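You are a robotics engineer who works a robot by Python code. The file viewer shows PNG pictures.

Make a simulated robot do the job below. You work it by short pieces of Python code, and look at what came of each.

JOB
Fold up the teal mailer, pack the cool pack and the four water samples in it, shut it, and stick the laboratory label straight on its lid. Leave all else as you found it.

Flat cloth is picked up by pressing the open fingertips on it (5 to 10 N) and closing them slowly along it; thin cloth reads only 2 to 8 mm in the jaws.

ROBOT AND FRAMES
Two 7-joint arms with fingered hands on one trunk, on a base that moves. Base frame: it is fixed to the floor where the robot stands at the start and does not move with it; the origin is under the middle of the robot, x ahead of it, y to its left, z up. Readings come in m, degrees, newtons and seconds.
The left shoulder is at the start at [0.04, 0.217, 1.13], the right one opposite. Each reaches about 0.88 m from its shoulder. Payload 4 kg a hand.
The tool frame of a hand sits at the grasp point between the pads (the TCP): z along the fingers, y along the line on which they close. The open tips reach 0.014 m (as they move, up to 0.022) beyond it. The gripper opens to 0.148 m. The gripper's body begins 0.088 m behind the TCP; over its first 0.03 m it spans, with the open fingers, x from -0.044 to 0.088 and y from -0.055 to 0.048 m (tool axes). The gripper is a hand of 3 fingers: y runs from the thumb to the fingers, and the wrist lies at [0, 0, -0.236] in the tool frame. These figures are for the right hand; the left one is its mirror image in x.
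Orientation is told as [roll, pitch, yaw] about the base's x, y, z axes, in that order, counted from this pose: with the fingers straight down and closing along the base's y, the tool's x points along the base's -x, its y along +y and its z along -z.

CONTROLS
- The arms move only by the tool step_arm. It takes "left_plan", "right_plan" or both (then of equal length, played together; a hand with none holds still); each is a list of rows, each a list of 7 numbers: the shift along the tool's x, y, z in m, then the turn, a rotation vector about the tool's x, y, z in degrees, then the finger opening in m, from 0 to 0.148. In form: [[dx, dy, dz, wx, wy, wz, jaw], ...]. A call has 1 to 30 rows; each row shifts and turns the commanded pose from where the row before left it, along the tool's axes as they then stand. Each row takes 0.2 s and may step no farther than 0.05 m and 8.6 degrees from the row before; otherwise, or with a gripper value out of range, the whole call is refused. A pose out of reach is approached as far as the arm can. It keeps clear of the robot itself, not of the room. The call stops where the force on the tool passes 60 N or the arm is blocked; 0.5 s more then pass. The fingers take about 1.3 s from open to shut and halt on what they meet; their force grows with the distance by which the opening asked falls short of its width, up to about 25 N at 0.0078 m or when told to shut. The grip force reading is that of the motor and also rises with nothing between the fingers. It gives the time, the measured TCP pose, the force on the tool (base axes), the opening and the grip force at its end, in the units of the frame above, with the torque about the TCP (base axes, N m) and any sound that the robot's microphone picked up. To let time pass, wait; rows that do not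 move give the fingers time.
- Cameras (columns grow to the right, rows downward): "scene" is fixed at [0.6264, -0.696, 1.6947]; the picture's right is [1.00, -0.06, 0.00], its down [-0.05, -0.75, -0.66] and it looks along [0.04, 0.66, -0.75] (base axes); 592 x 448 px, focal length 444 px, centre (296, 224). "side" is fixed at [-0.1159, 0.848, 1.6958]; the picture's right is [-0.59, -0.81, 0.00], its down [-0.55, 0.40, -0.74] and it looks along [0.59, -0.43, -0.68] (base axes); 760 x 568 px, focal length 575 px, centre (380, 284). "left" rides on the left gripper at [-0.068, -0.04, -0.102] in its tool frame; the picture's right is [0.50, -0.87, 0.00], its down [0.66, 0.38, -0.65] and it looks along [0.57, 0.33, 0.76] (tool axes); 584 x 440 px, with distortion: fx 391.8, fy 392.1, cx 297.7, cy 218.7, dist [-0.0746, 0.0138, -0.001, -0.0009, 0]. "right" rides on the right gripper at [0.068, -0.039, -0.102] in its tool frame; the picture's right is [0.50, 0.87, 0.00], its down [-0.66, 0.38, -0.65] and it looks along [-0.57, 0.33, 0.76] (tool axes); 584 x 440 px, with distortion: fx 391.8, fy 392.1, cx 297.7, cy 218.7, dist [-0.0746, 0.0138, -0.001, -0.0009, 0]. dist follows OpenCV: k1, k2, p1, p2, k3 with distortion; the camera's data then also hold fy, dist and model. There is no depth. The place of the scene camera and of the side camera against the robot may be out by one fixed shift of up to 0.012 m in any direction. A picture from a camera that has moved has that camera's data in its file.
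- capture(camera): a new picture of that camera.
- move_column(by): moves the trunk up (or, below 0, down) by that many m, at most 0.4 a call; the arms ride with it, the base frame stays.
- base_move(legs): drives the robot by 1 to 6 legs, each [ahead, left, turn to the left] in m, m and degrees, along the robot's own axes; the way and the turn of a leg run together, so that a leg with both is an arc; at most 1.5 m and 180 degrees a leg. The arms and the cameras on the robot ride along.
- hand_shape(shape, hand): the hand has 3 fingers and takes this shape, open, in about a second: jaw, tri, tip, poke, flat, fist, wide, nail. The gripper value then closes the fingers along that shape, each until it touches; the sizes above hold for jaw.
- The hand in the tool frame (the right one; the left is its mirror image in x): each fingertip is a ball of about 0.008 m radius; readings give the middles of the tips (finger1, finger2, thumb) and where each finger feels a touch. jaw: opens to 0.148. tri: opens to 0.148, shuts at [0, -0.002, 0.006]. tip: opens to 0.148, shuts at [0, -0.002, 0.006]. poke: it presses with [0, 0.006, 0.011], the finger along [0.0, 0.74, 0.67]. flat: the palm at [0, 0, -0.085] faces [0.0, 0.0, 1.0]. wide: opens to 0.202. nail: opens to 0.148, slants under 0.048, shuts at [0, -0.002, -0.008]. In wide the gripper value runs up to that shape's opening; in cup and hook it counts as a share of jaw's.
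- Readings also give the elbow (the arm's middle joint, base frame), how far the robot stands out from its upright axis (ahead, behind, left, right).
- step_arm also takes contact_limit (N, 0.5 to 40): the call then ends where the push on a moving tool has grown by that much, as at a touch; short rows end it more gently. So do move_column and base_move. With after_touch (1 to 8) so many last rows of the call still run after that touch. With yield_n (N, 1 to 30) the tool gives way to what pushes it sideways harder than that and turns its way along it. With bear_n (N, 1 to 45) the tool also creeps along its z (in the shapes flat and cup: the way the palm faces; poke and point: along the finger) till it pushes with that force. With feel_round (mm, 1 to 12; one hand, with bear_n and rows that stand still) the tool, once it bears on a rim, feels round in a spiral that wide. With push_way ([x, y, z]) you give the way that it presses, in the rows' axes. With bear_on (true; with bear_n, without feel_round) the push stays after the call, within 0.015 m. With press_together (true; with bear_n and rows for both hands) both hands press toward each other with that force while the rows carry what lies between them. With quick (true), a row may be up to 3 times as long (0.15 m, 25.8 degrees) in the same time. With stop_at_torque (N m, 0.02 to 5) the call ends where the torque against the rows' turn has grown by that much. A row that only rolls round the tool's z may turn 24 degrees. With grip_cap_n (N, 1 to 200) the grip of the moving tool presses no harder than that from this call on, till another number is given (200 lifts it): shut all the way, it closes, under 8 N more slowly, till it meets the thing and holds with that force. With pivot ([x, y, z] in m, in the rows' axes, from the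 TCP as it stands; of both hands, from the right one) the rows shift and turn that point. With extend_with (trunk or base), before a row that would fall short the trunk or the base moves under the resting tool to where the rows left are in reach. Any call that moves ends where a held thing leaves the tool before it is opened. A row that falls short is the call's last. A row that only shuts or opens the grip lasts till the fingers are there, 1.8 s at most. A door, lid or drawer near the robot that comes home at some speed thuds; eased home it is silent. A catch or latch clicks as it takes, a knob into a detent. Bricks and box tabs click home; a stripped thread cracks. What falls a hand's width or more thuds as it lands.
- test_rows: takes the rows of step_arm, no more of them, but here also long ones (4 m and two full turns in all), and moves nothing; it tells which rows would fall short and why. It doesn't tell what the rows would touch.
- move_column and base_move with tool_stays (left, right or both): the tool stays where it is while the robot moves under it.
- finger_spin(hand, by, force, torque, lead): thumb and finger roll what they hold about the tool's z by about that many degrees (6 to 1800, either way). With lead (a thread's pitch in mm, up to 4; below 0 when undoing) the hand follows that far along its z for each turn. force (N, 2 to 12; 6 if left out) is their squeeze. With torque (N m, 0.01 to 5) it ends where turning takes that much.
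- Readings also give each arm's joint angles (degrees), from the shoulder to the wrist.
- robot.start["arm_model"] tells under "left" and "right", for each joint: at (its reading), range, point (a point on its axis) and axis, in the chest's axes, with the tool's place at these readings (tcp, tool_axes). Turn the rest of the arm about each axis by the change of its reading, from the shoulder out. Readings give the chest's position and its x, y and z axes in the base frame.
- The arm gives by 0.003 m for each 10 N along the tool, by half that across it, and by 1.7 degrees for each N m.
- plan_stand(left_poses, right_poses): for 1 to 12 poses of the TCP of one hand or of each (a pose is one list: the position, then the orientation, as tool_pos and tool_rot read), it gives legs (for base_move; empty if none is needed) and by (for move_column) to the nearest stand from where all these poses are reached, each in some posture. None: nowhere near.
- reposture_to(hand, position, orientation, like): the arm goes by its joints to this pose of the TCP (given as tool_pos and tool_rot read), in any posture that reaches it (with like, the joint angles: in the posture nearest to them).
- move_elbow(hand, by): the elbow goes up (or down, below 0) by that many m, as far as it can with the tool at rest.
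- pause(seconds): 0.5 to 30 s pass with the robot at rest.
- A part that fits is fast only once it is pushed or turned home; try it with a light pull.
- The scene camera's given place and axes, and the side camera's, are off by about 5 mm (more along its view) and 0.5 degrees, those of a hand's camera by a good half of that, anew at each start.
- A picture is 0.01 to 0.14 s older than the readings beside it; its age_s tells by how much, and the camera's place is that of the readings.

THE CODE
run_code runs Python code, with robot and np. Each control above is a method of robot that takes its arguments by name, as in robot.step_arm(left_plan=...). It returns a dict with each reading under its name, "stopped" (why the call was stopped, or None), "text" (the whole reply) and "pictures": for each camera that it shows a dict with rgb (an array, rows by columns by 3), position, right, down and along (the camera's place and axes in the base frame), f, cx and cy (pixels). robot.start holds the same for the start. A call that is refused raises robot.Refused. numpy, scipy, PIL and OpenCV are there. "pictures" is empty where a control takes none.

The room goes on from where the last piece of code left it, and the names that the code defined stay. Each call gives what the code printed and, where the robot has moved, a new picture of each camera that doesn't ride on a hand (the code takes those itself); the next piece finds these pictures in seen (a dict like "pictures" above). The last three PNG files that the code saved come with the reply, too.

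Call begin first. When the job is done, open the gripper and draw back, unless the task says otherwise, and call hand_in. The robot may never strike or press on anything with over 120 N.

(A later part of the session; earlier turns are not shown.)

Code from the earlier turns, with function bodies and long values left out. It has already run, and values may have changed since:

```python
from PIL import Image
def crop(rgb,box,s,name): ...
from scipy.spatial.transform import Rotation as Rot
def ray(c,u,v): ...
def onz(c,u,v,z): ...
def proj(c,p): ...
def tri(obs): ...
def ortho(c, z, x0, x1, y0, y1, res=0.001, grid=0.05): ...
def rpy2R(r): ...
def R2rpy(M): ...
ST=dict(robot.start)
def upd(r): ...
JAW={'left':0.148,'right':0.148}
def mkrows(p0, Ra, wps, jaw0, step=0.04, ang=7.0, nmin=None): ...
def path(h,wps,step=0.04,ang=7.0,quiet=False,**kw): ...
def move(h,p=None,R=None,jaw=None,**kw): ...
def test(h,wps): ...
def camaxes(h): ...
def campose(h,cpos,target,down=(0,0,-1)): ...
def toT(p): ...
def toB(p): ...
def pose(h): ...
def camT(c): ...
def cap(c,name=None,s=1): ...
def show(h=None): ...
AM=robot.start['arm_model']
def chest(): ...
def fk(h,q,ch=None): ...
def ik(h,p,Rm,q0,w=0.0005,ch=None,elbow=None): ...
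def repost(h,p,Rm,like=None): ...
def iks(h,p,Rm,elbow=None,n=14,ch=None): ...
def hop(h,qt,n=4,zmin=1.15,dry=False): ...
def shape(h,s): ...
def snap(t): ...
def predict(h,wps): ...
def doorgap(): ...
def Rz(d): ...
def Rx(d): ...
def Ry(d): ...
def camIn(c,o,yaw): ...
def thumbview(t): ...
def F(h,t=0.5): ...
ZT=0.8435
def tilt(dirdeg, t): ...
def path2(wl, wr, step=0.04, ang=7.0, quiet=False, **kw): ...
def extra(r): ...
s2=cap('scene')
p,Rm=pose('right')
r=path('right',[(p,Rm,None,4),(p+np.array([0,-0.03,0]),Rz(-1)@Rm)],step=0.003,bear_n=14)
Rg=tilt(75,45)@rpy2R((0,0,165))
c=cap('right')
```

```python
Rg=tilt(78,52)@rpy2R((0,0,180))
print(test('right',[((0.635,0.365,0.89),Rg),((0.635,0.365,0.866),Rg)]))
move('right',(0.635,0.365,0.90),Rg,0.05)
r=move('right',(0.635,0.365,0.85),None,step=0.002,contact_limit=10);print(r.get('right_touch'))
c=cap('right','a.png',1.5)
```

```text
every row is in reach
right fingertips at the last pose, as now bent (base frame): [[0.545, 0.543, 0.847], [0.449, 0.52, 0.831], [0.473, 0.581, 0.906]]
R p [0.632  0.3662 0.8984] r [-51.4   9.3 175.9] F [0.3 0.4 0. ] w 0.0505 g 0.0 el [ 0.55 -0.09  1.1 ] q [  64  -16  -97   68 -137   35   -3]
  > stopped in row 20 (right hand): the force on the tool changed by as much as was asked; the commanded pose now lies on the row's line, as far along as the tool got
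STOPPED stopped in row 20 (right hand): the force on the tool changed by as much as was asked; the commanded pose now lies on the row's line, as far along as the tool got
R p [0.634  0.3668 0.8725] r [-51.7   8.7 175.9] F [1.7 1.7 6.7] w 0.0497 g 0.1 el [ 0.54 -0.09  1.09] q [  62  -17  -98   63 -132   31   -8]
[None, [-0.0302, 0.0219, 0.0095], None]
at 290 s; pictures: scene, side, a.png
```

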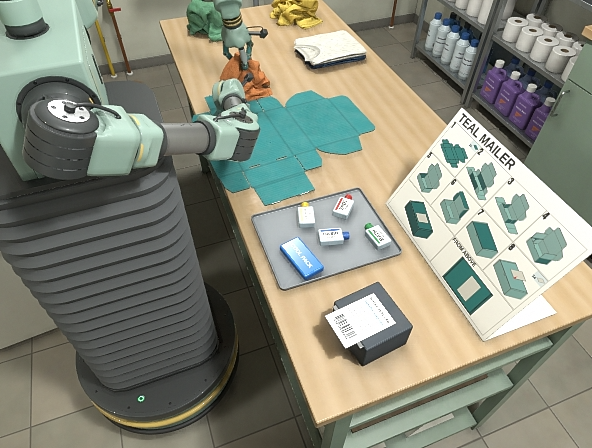

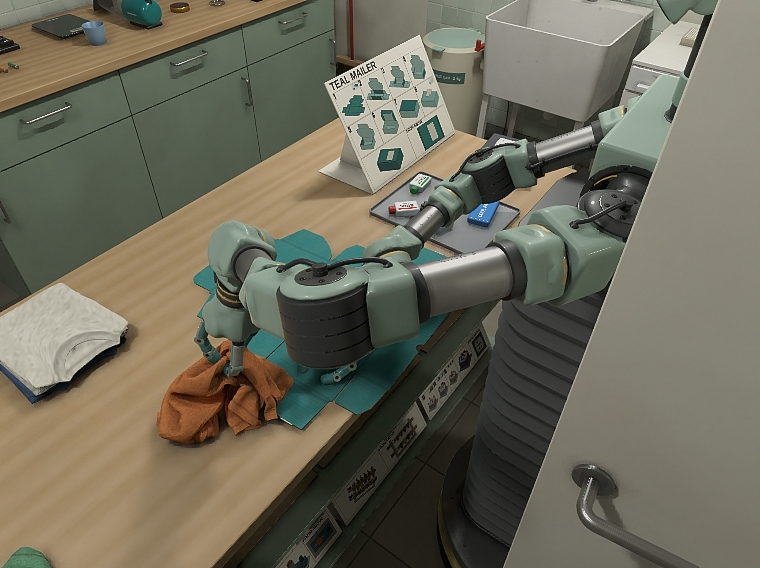

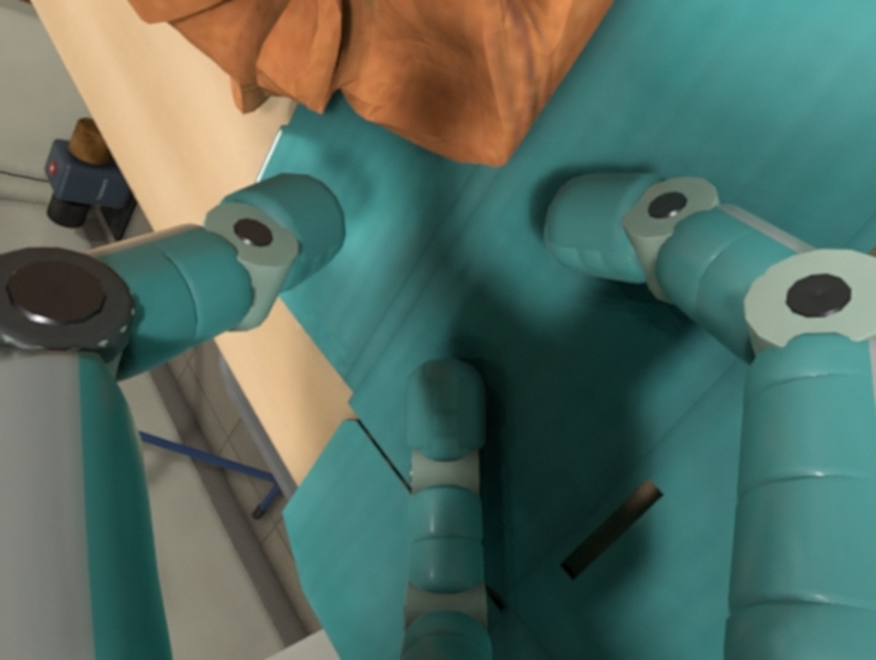

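```python
def aim(hd,t,thumb='up'): return tilt(hd,t)@rpy2R((0,0,hd+(90 if thumb=='up' else -90)))
def bear(h,n,rows=8,on=True,way=(0,0,-1)):
    p,Rm=pose(h)
    r=upd(robot.step_arm(**{h+'_plan':[[0,0,0,0,0,0,JAW[h]]]*rows},bear_n=n,bear_on=on,push_way=[float(x) for x in Rm.T@np.array(way,float)]))
    e=extra(r)
    if e: print(e)
    return r
move('right',(0.635,0.365,0.872),aim(78,52),step=0.004,quiet=True)
r=bear('right',22);show('right');print(r.get('right_touch'))
r=upd(robot.step_arm(left_plan=[[0,0,0,0,0,0,0]],grip_cap_n=200))
move('left',(0.76,0.46,0.97),None,step=0.01,contact_limit=4,quiet=True)
for i in range(7):
    p,Rm=pose('left')
    r=move('left',p+np.array([0.012,-0.004,0.005]),None,step=0.004,contact_limit=6,quiet=True);f=F('left');print(pose('left')[0],f,ST['left_gripper_width'])
    if np.linalg.norm(f)>9:break
c=cap('right','a.png',1.5)
d2=cap('side')
crop(d2['rgb'],(120,240,430,480),3.5,'b.png')
```

```text
R p [0.6358 0.3624 0.8667] r [-52.3   0.5 168.1] F [ 0.1 -6.9 24.9] w 0.0493 g 0.1 el [ 0.53 -0.09  1.07] q [  58  -16  -94   63 -136   34    0]
[[0.0289, 0.02, 0.0121], [-0.0291, 0.0204, 0.0117], None]
[0.7696 0.4565 0.9756] [-4.27 -0.19 -4.1 ] 0.0226
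[0.7824 0.454  0.9782] [-6.76 -0.75 -6.8 ] 0.0226
at 301 s; pictures: scene, side, a.png, b.png
```

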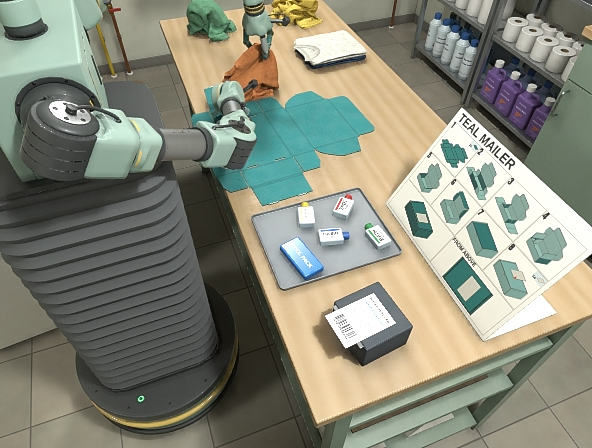

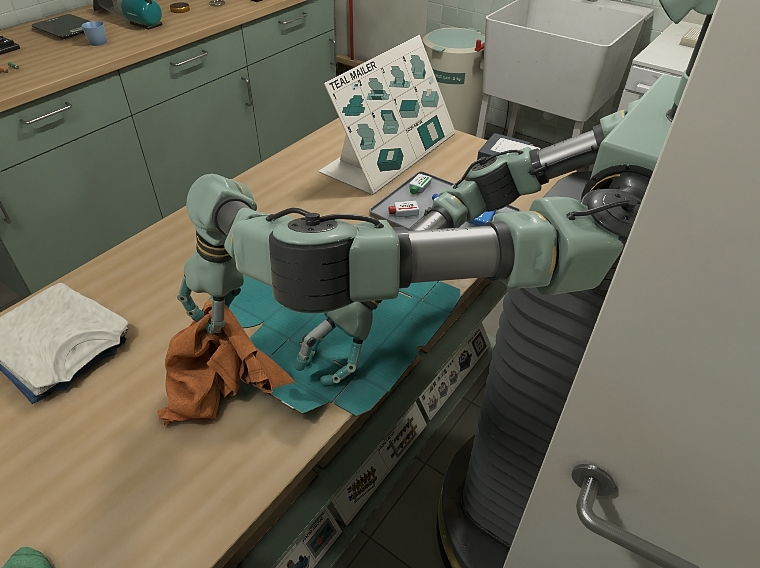

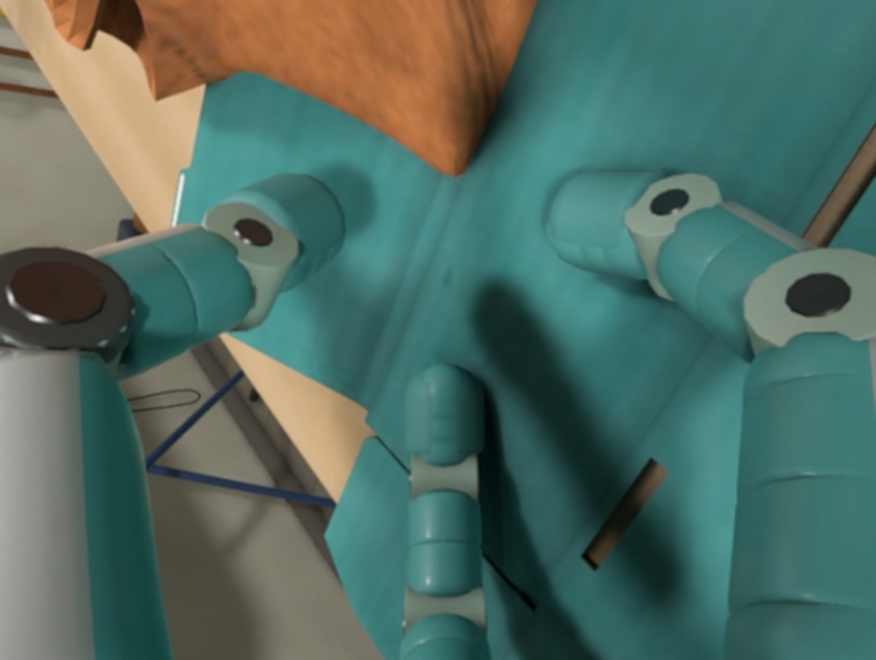

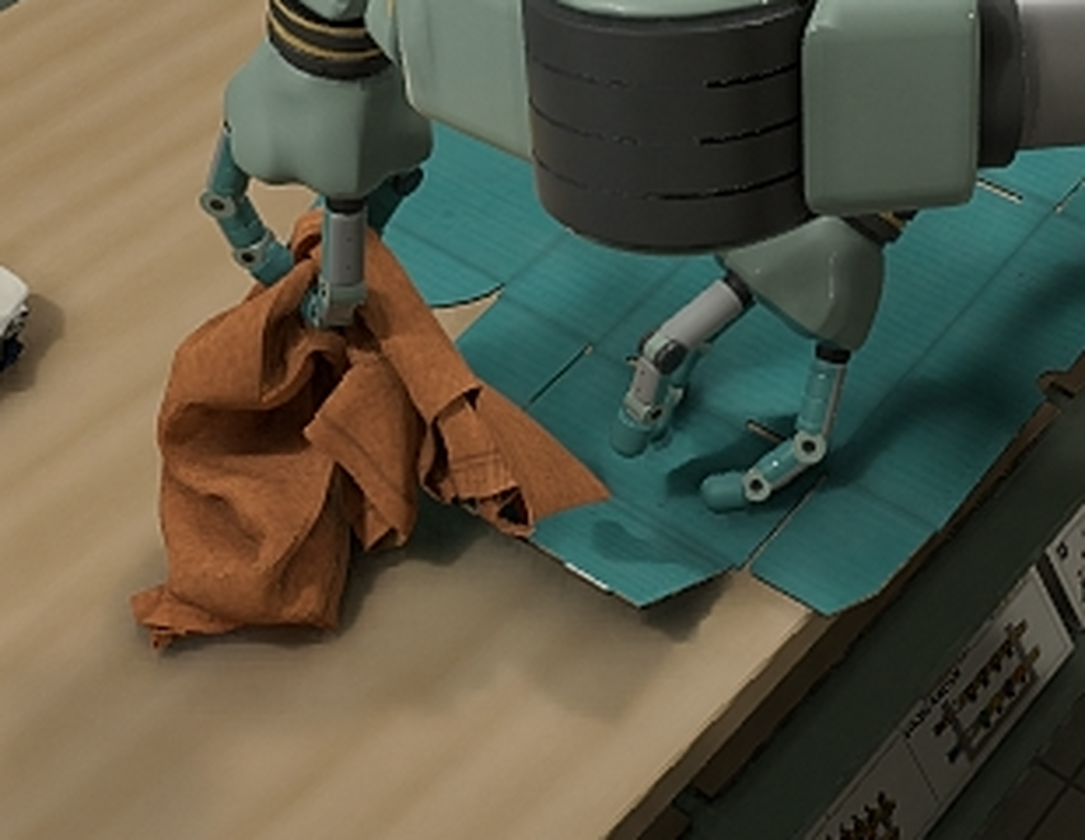

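```python
r=bear('right',36,rows=5)
for i in range(8):
    p,Rm=pose('left')
    r=move('left',p+np.array([0.009,-0.003,0.003]),None,step=0.003,contact_limit=8,quiet=True);f=F('left');print(pose('left')[0],f,ST['left_gripper_width'],toT(ST['right_contact_force']))
    if np.linalg.norm(f)>18:break
c=cap('right','a.png',1.5)
d2=cap('side')
crop(d2['rgb'],(120,240,430,480),3.5,'b.png')
```

```text
[0.7885 0.4503 0.9822] [-8.59 -1.52 -8.7 ] 0.0225 [ 3.4739 -3.5471 38.    ]
[0.7971 0.4468 0.9826] [-11.62  -2.11 -10.5 ] 0.0225 [ 4.8885 -2.4295 38.2   ]
[0.8066 0.4445 0.9855] [-11.52  -2.78 -11.  ] 0.0207 [ 6.5218 -0.9624 37.    ]
[0.8159 0.4404 0.9877] [-11.21  -1.82 -11.9 ] 0.0197 [ 9.0563 -1.5757 36.2   ]
[0.8241 0.4383 0.9903] [-12.86  -1.71 -12.4 ] 0.019 [ 9.2939  0.45   36.5   ]
[0.8313 0.4349 0.9918] [-16.11  -2.97 -15.  ] 0.0188 [11.4268 -1.3996 37.    ]
at 315 s; pictures: scene, side, a.png, b.png
```

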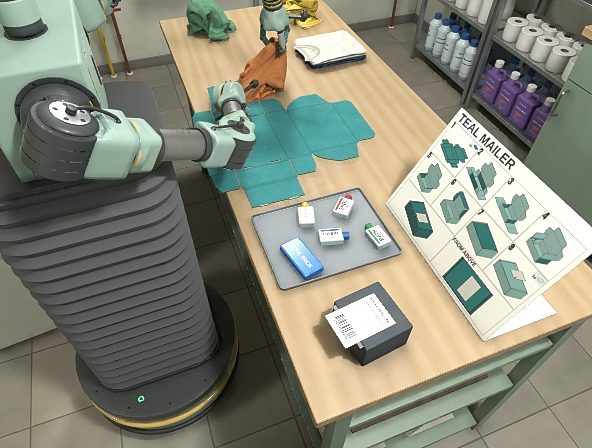

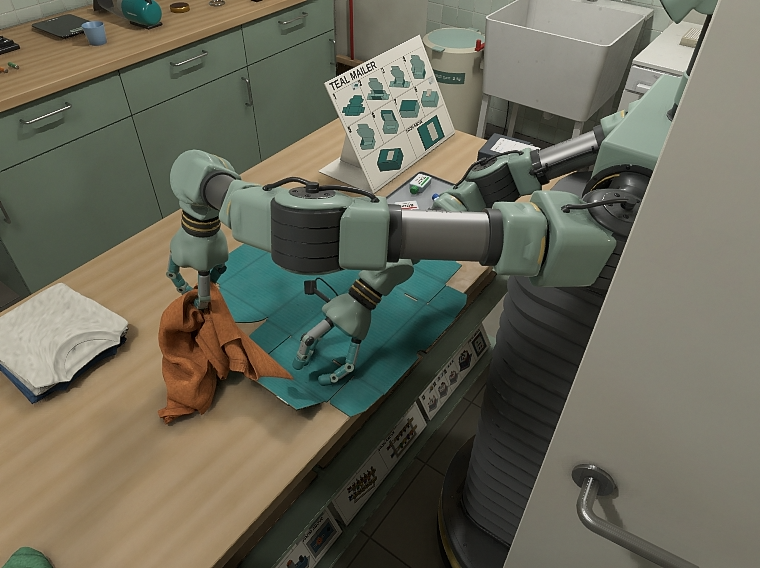

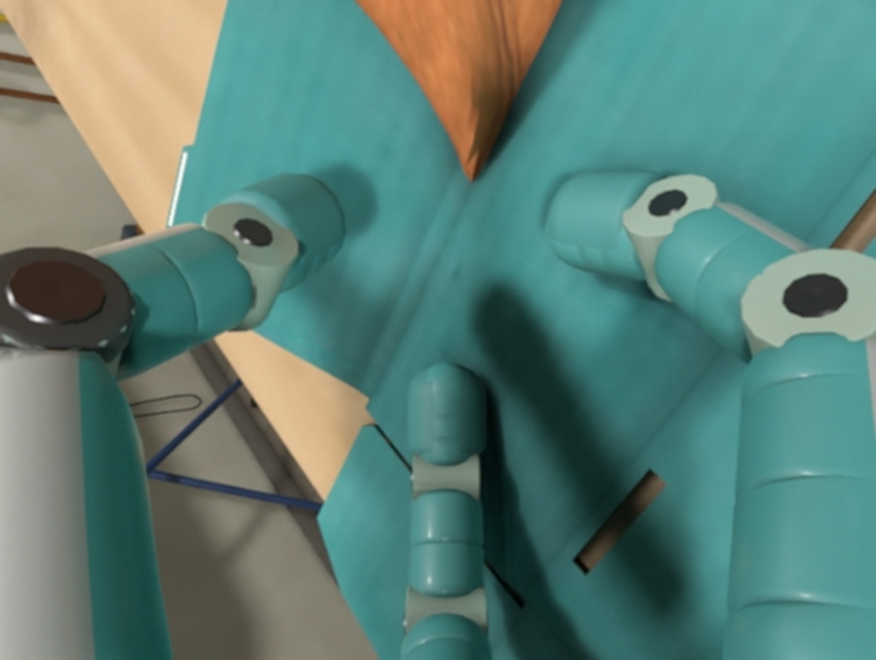

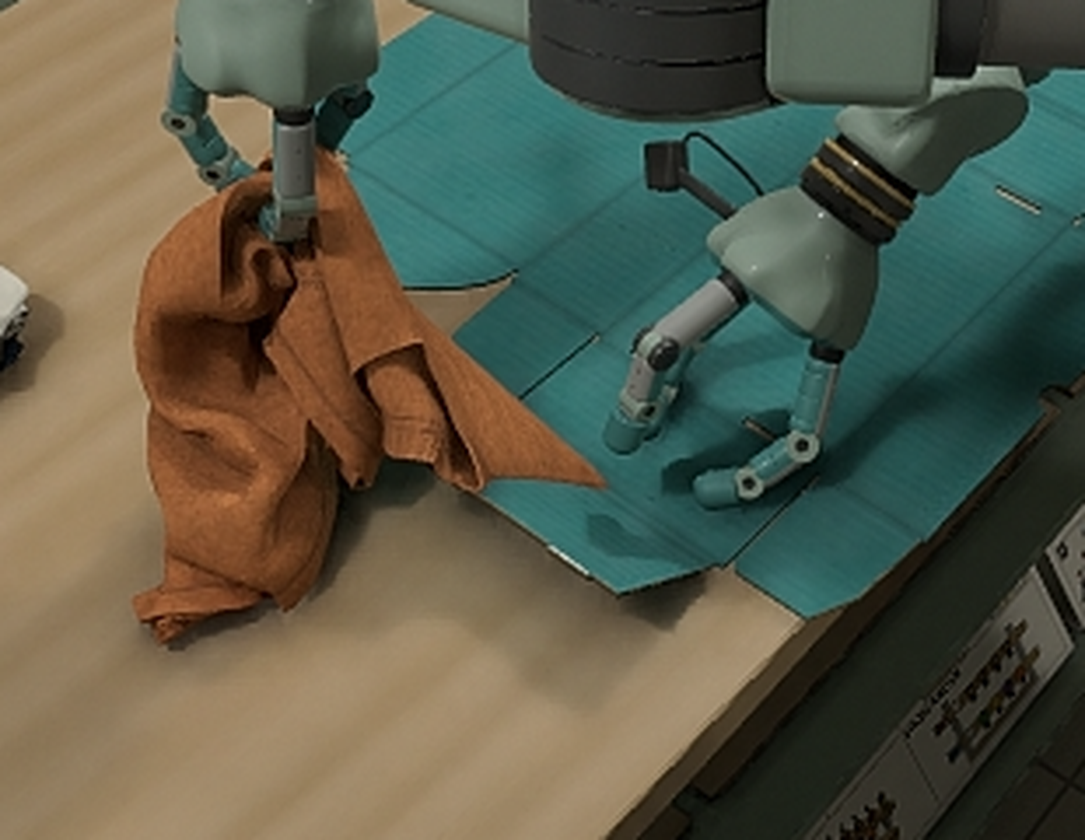

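```python
Rg=tilt(20,28)@rpy2R((0,0,0))
print(test('left',[((0.85,0.44,0.885),Rg),((0.93,0.44,0.885),Rg)]))
move('left',(0.81,0.44,0.965),None,step=0.005,quiet=True)
r=move('left',(0.84,0.44,0.885),Rg,step=0.008,ang=2,contact_limit=10);
for i in range(8):
    p,Rm=pose('left')
    r=move('left',p+np.array([0.009,0.0,0.0]),None,step=0.003,contact_limit=8,quiet=True);f=F('left');print(pose('left')[0],f,ST['left_gripper_width'],toT(ST['right_contact_force']))
    if np.linalg.norm(f)>14:break
c=cap('right','a.png',1.5)
d2=cap('side')
crop(d2['rgb'],(120,240,430,480),3.5,'b.png')
```

```text
every row is in reach
left fingertips at the last pose, as now bent (base frame): [[0.764, 0.713, 0.897], [0.746, 0.711, 0.887], [0.764, 0.697, 0.889]]
L p [0.8407 0.4385 0.8888] r [ 10.1 -26.1  -2.5] F [-2.1 -0.8  2.2] w 0.0188 g 24.9 el [0.49 0.48 1.21] q [  83   51 -109   76 -130   56  -65]
[0.8497 0.4399 0.8867] [-3.97 -1.86  2.3 ] 0.0188 [11.3458  0.94   35.1   ]
[0.8573 0.4414 0.8862] [-6.22 -1.34  1.5 ] 0.0188 [11.8522  0.8806 35.5   ]
[0.8637 0.4424 0.8857] [-10.3   -1.28   0.  ] 0.0188 [11.0629  0.7165 35.3   ]
[0.8705 0.4415 0.8855] [-13.2   -1.81  -1.2 ] 0.0188 [12.4465  1.7389 34.2   ]
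[0.8782 0.4403 0.8826] [-18.45  -3.05  -1.7 ] 0.019 [10.7514  0.0816 34.7   ]
at 333 s; pictures: scene, side, a.png, b.png
```

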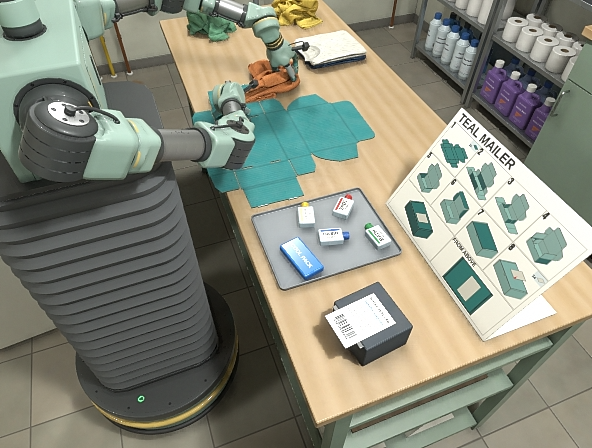

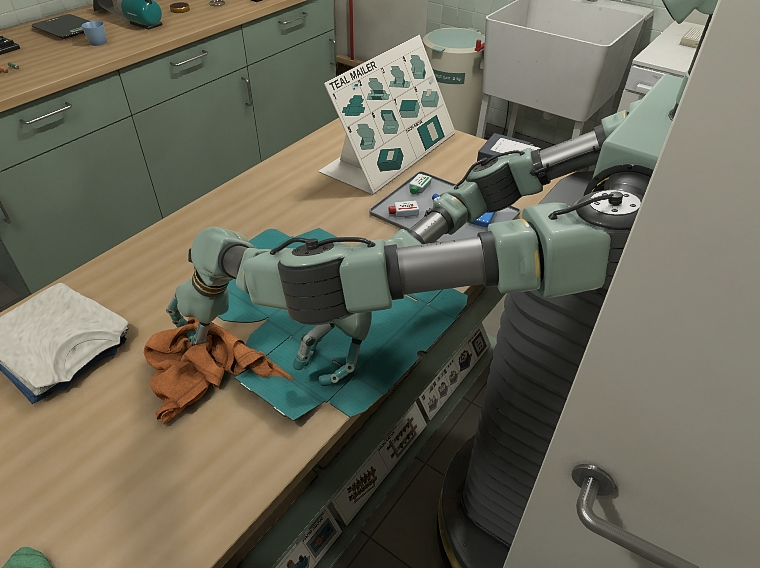

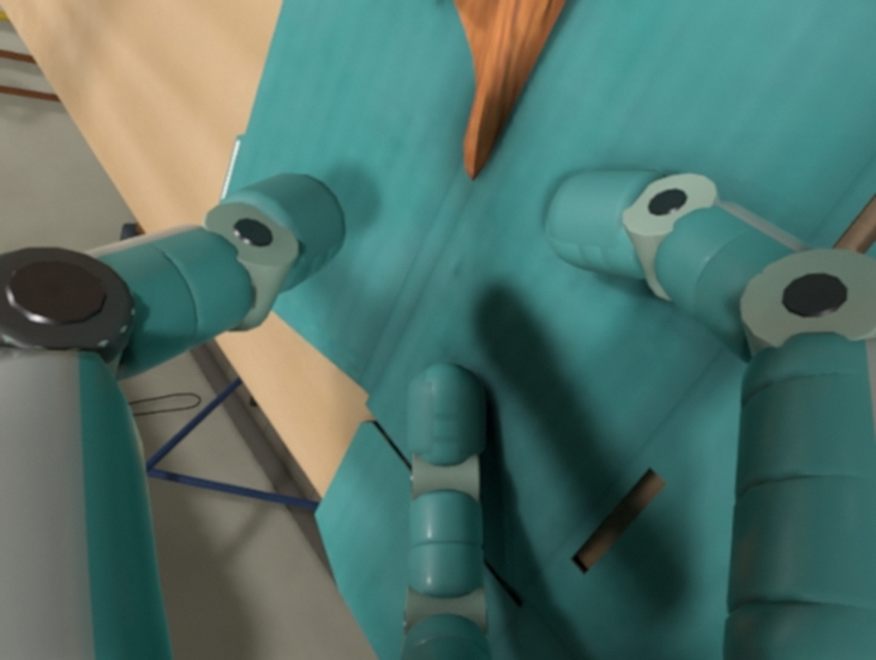

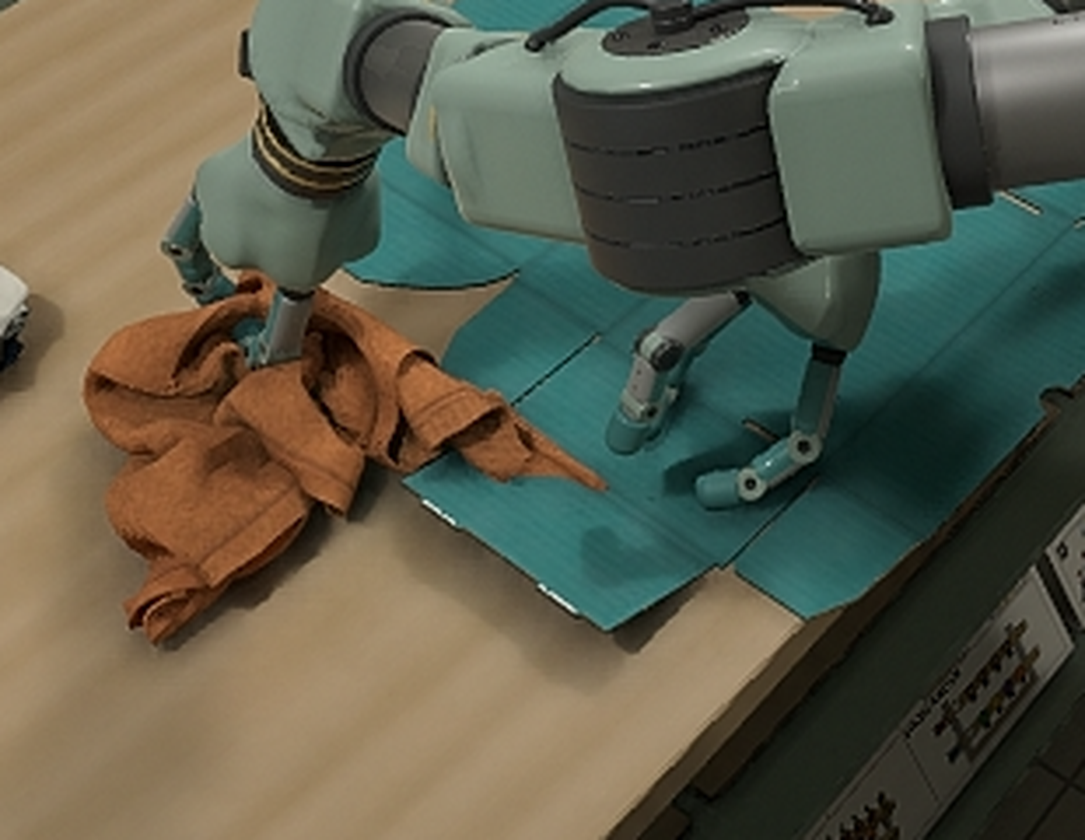

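```python
move('left',(0.84,0.45,0.89),None,step=0.005,quiet=True)
move('left',None,None,0.07,quiet=True)
move('left',(0.80,0.44,1.0),None,step=0.015,quiet=True)
move('right',(0.635,0.355,0.885),aim(78,52),quiet=True)
move('right',(0.625,0.345,0.88),aim(78,52),0.03,quiet=True)
r=move('right',(0.625,0.345,0.85),None,step=0.002,contact_limit=8,quiet=True)
r=bear('right',18,rows=5);show('right')
POKE=np.array([0,0.002,0.005])
def pk(P,Rm): return np.array(P,float)-Rm@POKE
for hd in (-90,-60,-45):
    Rg=aim(hd,30,'down');w=[((0.62,0.5,0.96),Rg),(pk((0.60,0.485,0.853),Rg),Rg),(pk((0.60,0.39,0.90),Rg),Rg)]
    print(hd,R2rpy(Rg),predict('left',w));print(test('left',w))
```

```text
STOPPED stopped in row 9 (right hand): the force on the tool changed by as much as was asked; the commanded pose now lies on the row's line, as far along as the tool got
R p [0.6245 0.3447 0.8619] r [-51.7   0.3 168.1] F [-0.  -3.3 18.1] w 0.0305 g 0.1 el [ 0.53 -0.11  1.06] q [  57  -13  -94   70 -143   37    4]
-90 [ 30.   0. 180.] [(array([  96.,   59., -145.,   42., -162., -108.,  -95.]), np.float64(0.023), np.float64(10.8), array([0.45, 0.52, 1.25])), (array([  83.,   59., -145.,   46., -162.,  -89., -112.]), np.float64(0.019), np.float64(9.1), array([0.44, 0.52, 1.2 ])), (array([  90.,   58., -145.,   60., -162.,  -88., -105.]), np.float64(0.035), np.float64(19.1), array([0.45, 0.52, 1.23]))]
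left hand would fall short: row 1, 2, 3 (row 1: joint 7 at its end (1 is at the shoulder); short by 0.109 m and 98.0 degrees; another posture of the arm reaches the last pose; with extend_with the robot looks for a place from which the rows are in reach)
left fingertips at the last pose, as now bent (base frame): [[0.42, 0.527, 0.91], [0.491, 0.551, 0.91], [0.439, 0.592, 0.878]]
-60 [  30.    0. -150.] [(array([ -43.,  123.,  -16.,   88., -162.,  -47., -105.]), np.float64(0.0), np.float64(0.0), array([0.39, 0.53, 1.38])), (array([ -63.,  117.,   -2.,   86., -162.,  -37., -116.]), np.float64(0.0), np.float64(0.0), array([0.4 , 0.54, 1.3 ])), (array([ -51.,  124.,   -8.,  108., -162.,  -19., -118.]), np.float64(0.0), np.float64(0.0), array([0.42, 0.52, 1.36]))]
left hand would fall short: row 1, 2, 3 (row 1: joint 7 at its end (1 is at the shoulder); short by 0.086 m and 64.0 degrees; another posture of the arm reaches the last pose; with extend_with the robot looks for a place from which the rows are in reach)
left fingertips at the last pose, as now bent (base frame): [[0.438, 0.515, 0.91], [0.488, 0.572, 0.91], [0.422, 0.581, 0.878]]
-45 [  30.    0. -135.] [(array([ -36.,  123.,  -21.,   96., -162.,  -33., -100.]), np.float64(0.0), np.float64(0.0), array([0.38, 0.53, 1.39])), (array([ -57.,  114.,   -5.,   94., -162.,  -22., -113.]), np.float64(0.0), np.float64(0.0), array([0.38, 0.55, 1.3 ])), (array([ -47.,  120.,   -9.,  115., -162.,   -4., -116.]), np.float64(0.0), np.float64(0.0), array([0.39, 0.54, 1.35]))]
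left hand would fall short: row 1, 2, 3 (row 1: joint 7 at its end (1 is at the shoulder); short by 0.069 m and 47.0 degrees; another posture of the arm reaches the last pose; with extend_with the robot looks for a place from which the rows are in reach)
left fingertips at the last pose, as now bent (base frame): [[0.449, 0.514, 0.91], [0.482, 0.581, 0.91], [0.416, 0.573, 0.878]]
at 348 s; pictures: scene, side
```

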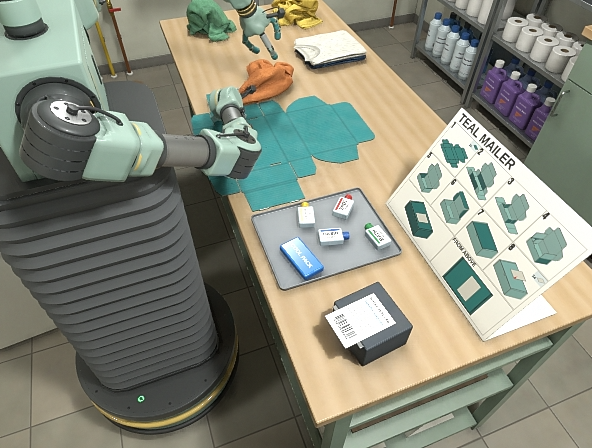

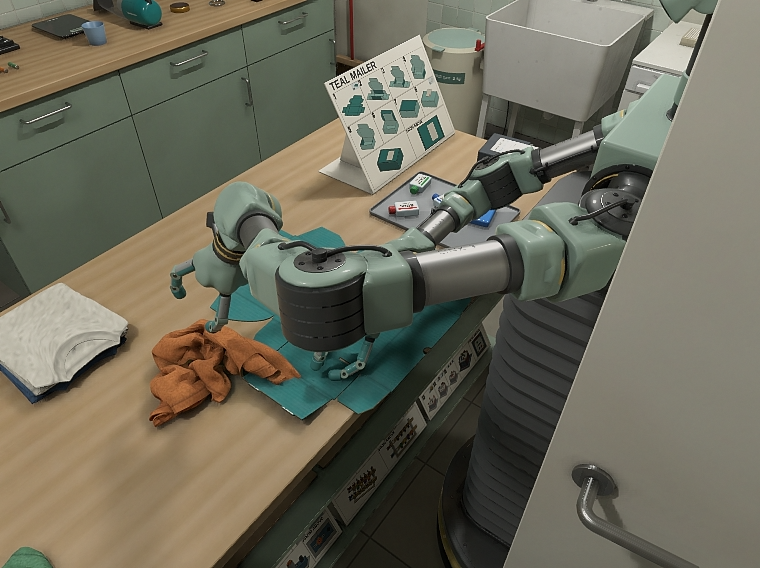

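```python
def sim(h,wps,verbose=True):
    p,Rm=pose(h);q=np.array(ST[h+'_joint angles'],float);ch=chest();rg=np.array(AM[h]['range'],float);worst=0;gap=9
    for w in wps:
        p1=np.array(w[0],float) if w[0] is not None else p;R1=w[1] if w[1] is not None else Rm
        rv=Rot.from_matrix(Rm.T@R1).as_rotvec();n=max(1,int(np.linalg.norm(p1-p)/0.1)+1,int(np.degrees(np.linalg.norm(rv))/30)+1)
        for i in range(1,n+1):
            q,e,a,el=ik(h,p+(p1-p)*i/n,Rm@Rot.from_rotvec(rv*i/n).as_matrix(),q,w=0.002,ch=ch);worst=max(worst,e)
            if h=='left':
                a_=fk(h,q,ch)[2][1][:2];b_=el[:2];d=np.array([0.207,0.378]);t=np.clip((d-a_)@(b_-a_)/((b_-a_)@(b_-a_)),0,1);gap=min(gap,np.linalg.norm(a_+t*(b_-a_)-d))
        p,Rm=p1,R1
        if verbose: print('   q',q.round().astype(int),'el',el.round(2),'err %.3f'%e)
    print('  worst %.3f doorgap %.3f'%(worst,gap),'|',test(h,wps).split('\n')[0][:260])
for hd in (-90,-65):
    Rg=aim(hd,25,'down');w=[((0.68,0.48,1.0),rpy2R((0,0,100))),((0.62,0.5,0.96),Rg),(pk((0.60,0.485,0.853),Rg),Rg),(pk((0.60,0.39,0.90),Rg),Rg)]
    sim('left',w)
```

```text
q [  96   68 -102   87 -119  101   -2] el [0.41 0.54 1.26] err 0.000
   q [ 82  78 -95  77 -92  94  56] el [0.35 0.57 1.23] err 0.000
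   q [ 68  75 -97  76 -82  75  56] el [0.36 0.56 1.2 ] err 0.000
   q [ 73  77 -95  98 -91  73  81] el [0.35 0.57 1.22] err 0.000
  worst 0.000 doorgap 0.081 | every row is in reach
   q [  96   68 -102   87 -119  101   -2] el [0.41 0.54 1.26] err 0.000
   q [ 80  84 -94  88 -88  78  89] el [0.31 0.58 1.24] err 0.000
   q [ 68  81 -99  87 -78  57  88] el [0.32 0.57 1.22] err 0.000
   q [ 73  82 -97 108 -95  58 116] el [0.32 0.57 1.23] err 0.000
  worst 0.000 doorgap 0.063 | every row is in reach
at 348 s; pictures: scene, side
```

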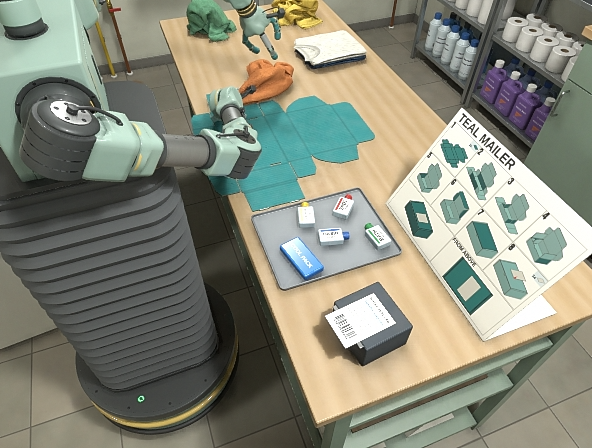

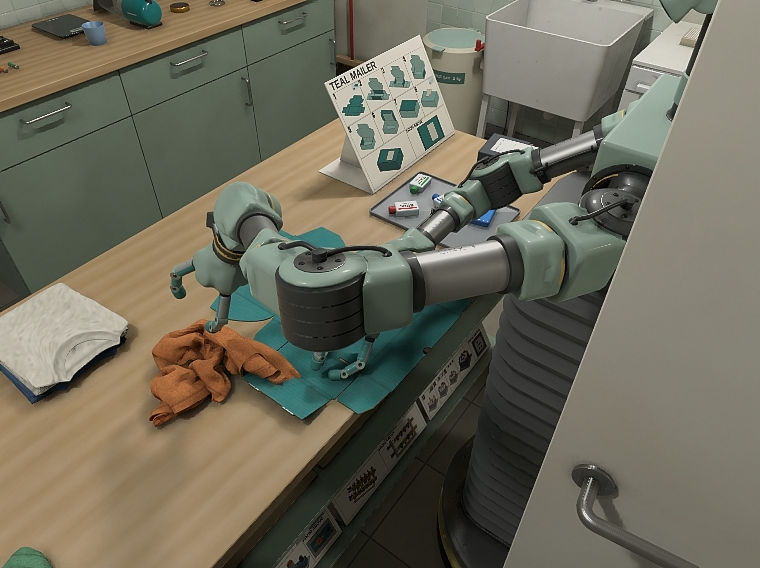

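```python
shape('left','poke');JAW['left']=0.0
Rg=aim(-118,25,'down');w=[((0.68,0.48,1.0),rpy2R((0,0,100))),((0.62,0.5,0.96),Rg),(pk((0.61,0.495,0.86),Rg),Rg)]
sim('left',w+[(pk((0.61,0.39,0.90),Rg),Rg)])
path('left',w[:2]);print(doorgap(),ST['left_fingertips'])
c=cap('left','a.png',1.5)
Image.fromarray(ortho(c,ZT,0.5,0.85,0.25,0.6,0.0004,0.05)).save('b.png')
```

```text
q [  96   68 -102   87 -119  101   -2] el [0.41 0.54 1.26] err 0.000
   q [  85   70  -99   68 -100  109   22] el [0.4  0.55 1.24] err 0.000
   q [ 71  66 -97  62 -93  95  22] el [0.41 0.54 1.19] err 0.000
   q [ 75  68 -94  87 -97  91  48] el [0.4  0.54 1.21] err 0.000
  worst 0.000 doorgap 0.100 | every row is in reach
L p [0.6206 0.4991 0.961 ] r [ 25.1   0.  151.6] F [-0.5  0.4  0.4] w 0.0 g 0.1 el [0.39 0.55 1.23] q [  83   70  -95   69 -102  111   22]
0.097 [[-0.0167, 0.0092, -0.0329], [0.0163, 0.009, -0.0335], [0.0003, 0.0, 0.0062]]
at 355 s; pictures: scene, side, a.png, b.png
```

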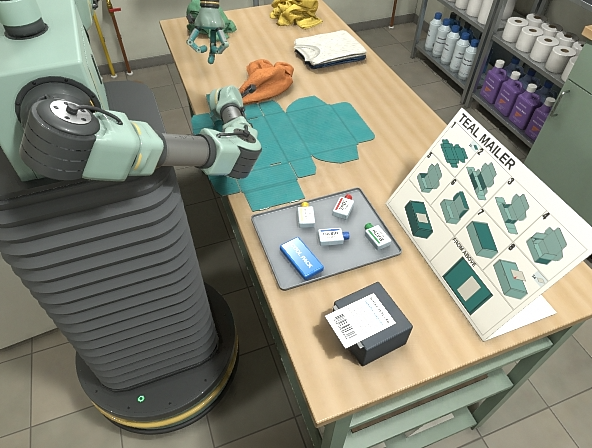

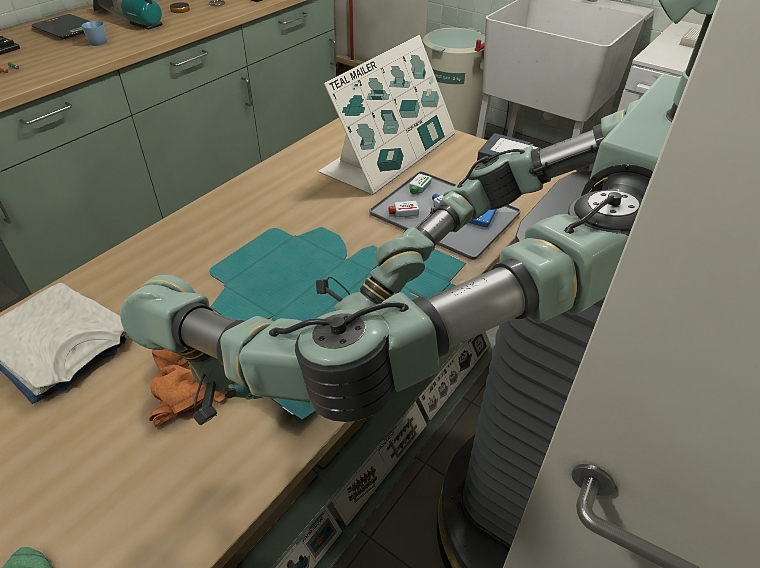

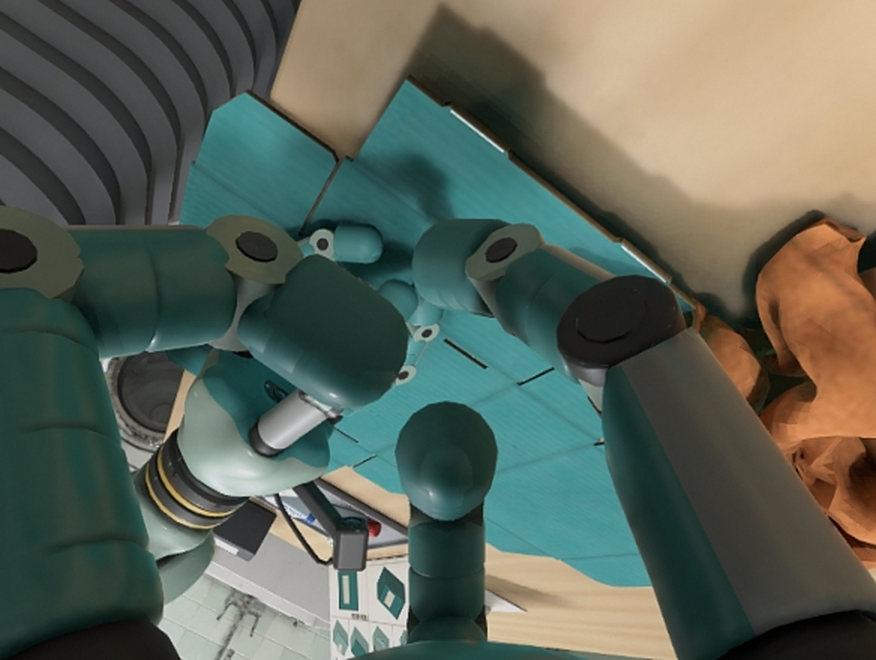

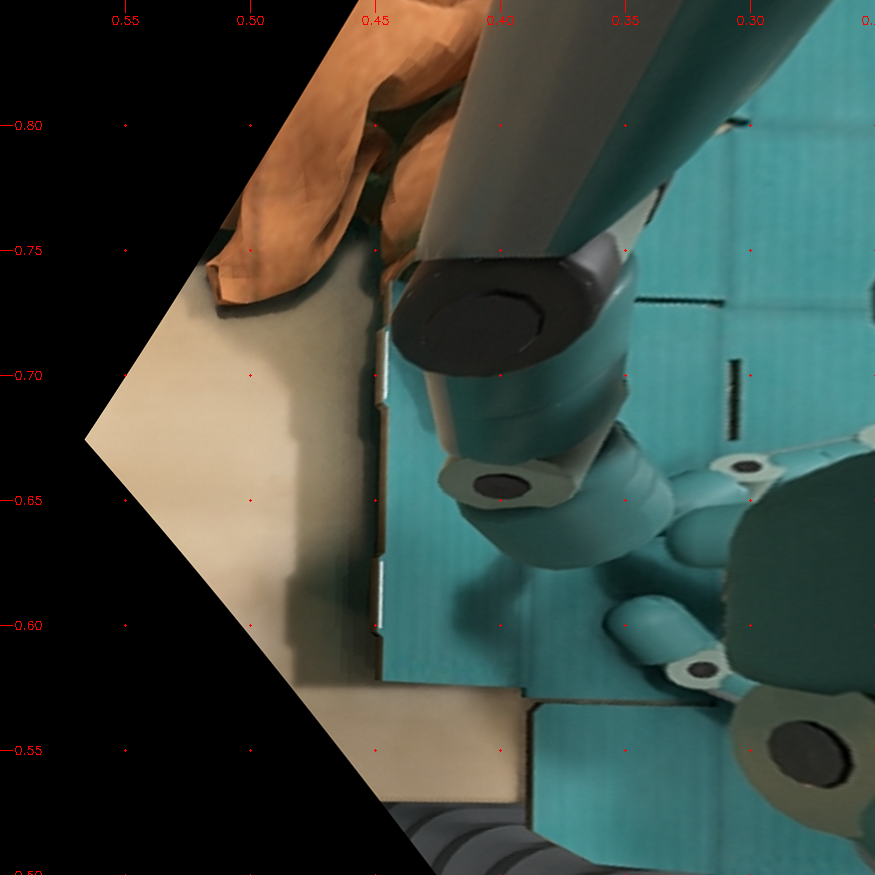

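```python
POKE=np.array([0,0.001,0.006])
move('left',pk((0.612,0.492,0.87),Rg),Rg,quiet=True)
r=move('left',pk((0.612,0.492,0.845),Rg),Rg,step=0.002,contact_limit=2.5);print(r.get('left_touch'),doorgap())
p,Rm=pose('left');zb=(p+Rm@POKE)[2]+0.002;print(zb)
move('left',pk((0.612,0.452,zb),Rg),Rg,step=0.005,contact_limit=5)
c=cap('left','a.png',1.5)
```

```text
> stopped in row 13 (left hand): the force on the tool changed by as much as was asked; the commanded pose now lies on the row's line, as far along as the tool got
STOPPED stopped in row 13 (left hand): the force on the tool changed by as much as was asked; the commanded pose now lies on the row's line, as far along as the tool got
L p [0.6143 0.4967 0.8519] r [ 24.7  -0.1 152. ] F [-0.4  0.4  2. ] w 0.0 g 0.0 el [0.4  0.54 1.19] q [ 70  66 -96  62 -93  94  23]
[None, None, [-0.0004, 0.0, 0.0126]] 0.104
0.8488668256746134
L p [0.6136 0.4543 0.8538] r [ 25.1   0.  152.2] F [-0.4  0.9  1. ] w 0.0 g 0.0 el [0.4  0.54 1.19] q [ 69  66 -95  72 -93  90  33]
at 362 s; pictures: scene, side, a.png
```

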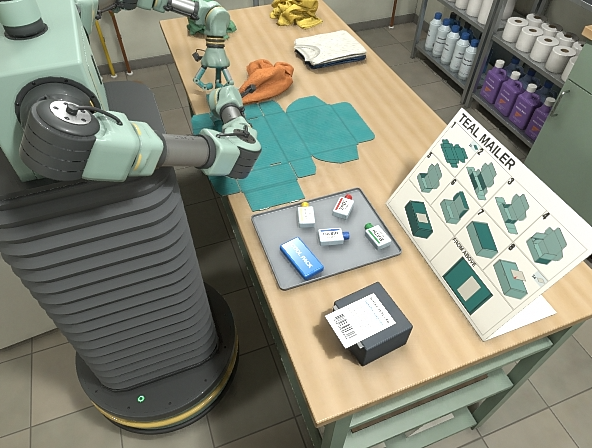

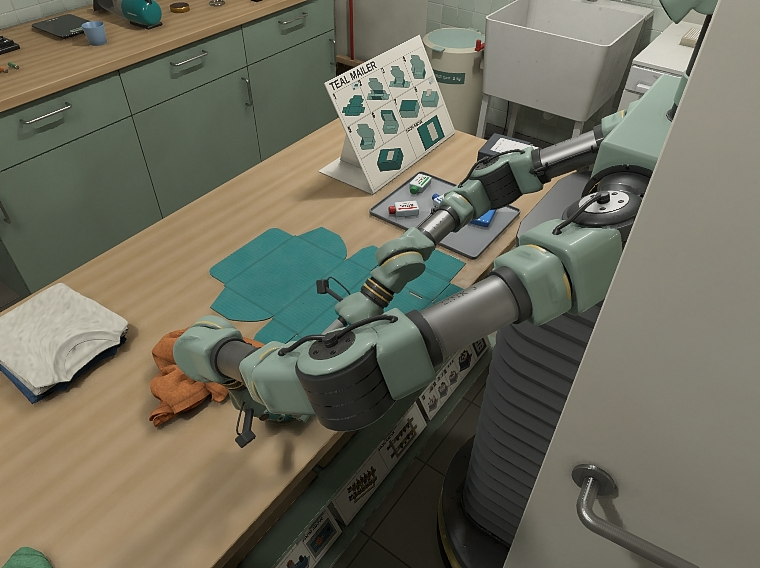

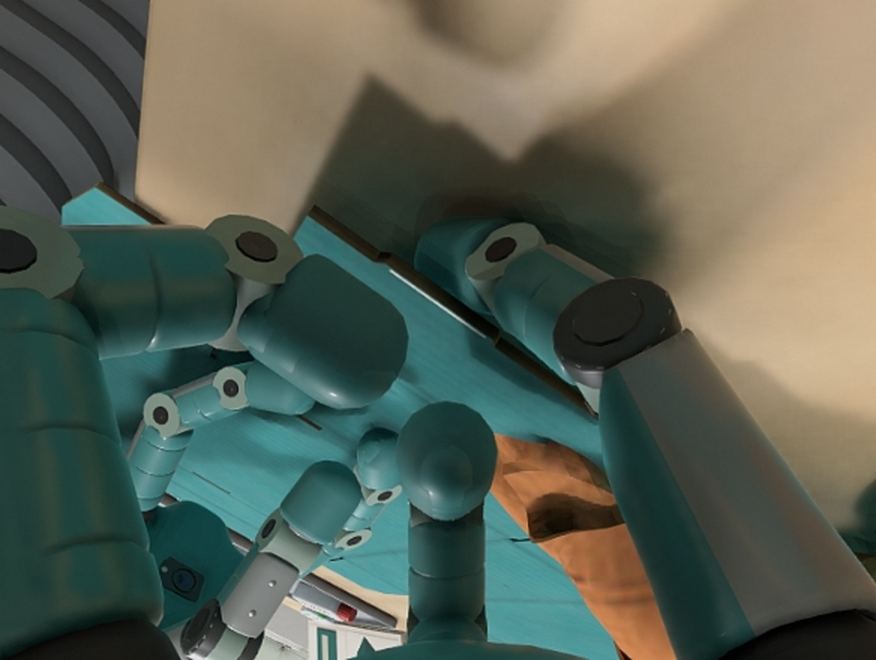

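```python
ZB=0.8405
def arc(h,Rm,u,hv,hz,rad,angs,sgn=1): return [(pk((u,hv+sgn*rad*np.cos(np.radians(a)),hz+rad*np.sin(np.radians(a))),Rm),Rm) for a in angs]
r=path('left',arc('left',Rg,0.612,0.392,0.843,0.061,[15,25,35,45,55]),step=0.006,contact_limit=8);print(F('left'))
c=cap('left','a.png',1.5)
r=path('left',arc('left',Rg,0.612,0.392,0.843,0.061,[65,75,85,92]),step=0.006,contact_limit=8);print(F('left'))
c=cap('left','b.png',1.5)
c=cap('right','c.png',1.5)
```

```text
L p [0.614  0.4309 0.8977] r [ 25.1   0.  152.2] F [-0.3  1.5 -2.1] w 0.0 g 0.0 el [0.4  0.54 1.21] q [ 74  69 -94  81 -97  94  40]
[-0.04  1.49 -2.4 ]
L p [0.6123 0.3936 0.91  ] r [ 24.9   0.4 151.7] F [0.8 2.8 0.1] w 0.0 g 0.0 el [0.4  0.55 1.21] q [ 75  69 -92  89 -98  92  48]
[0.68 1.46 0.7 ]
at 368 s; pictures: scene, side, a.png, b.png, c.png
```

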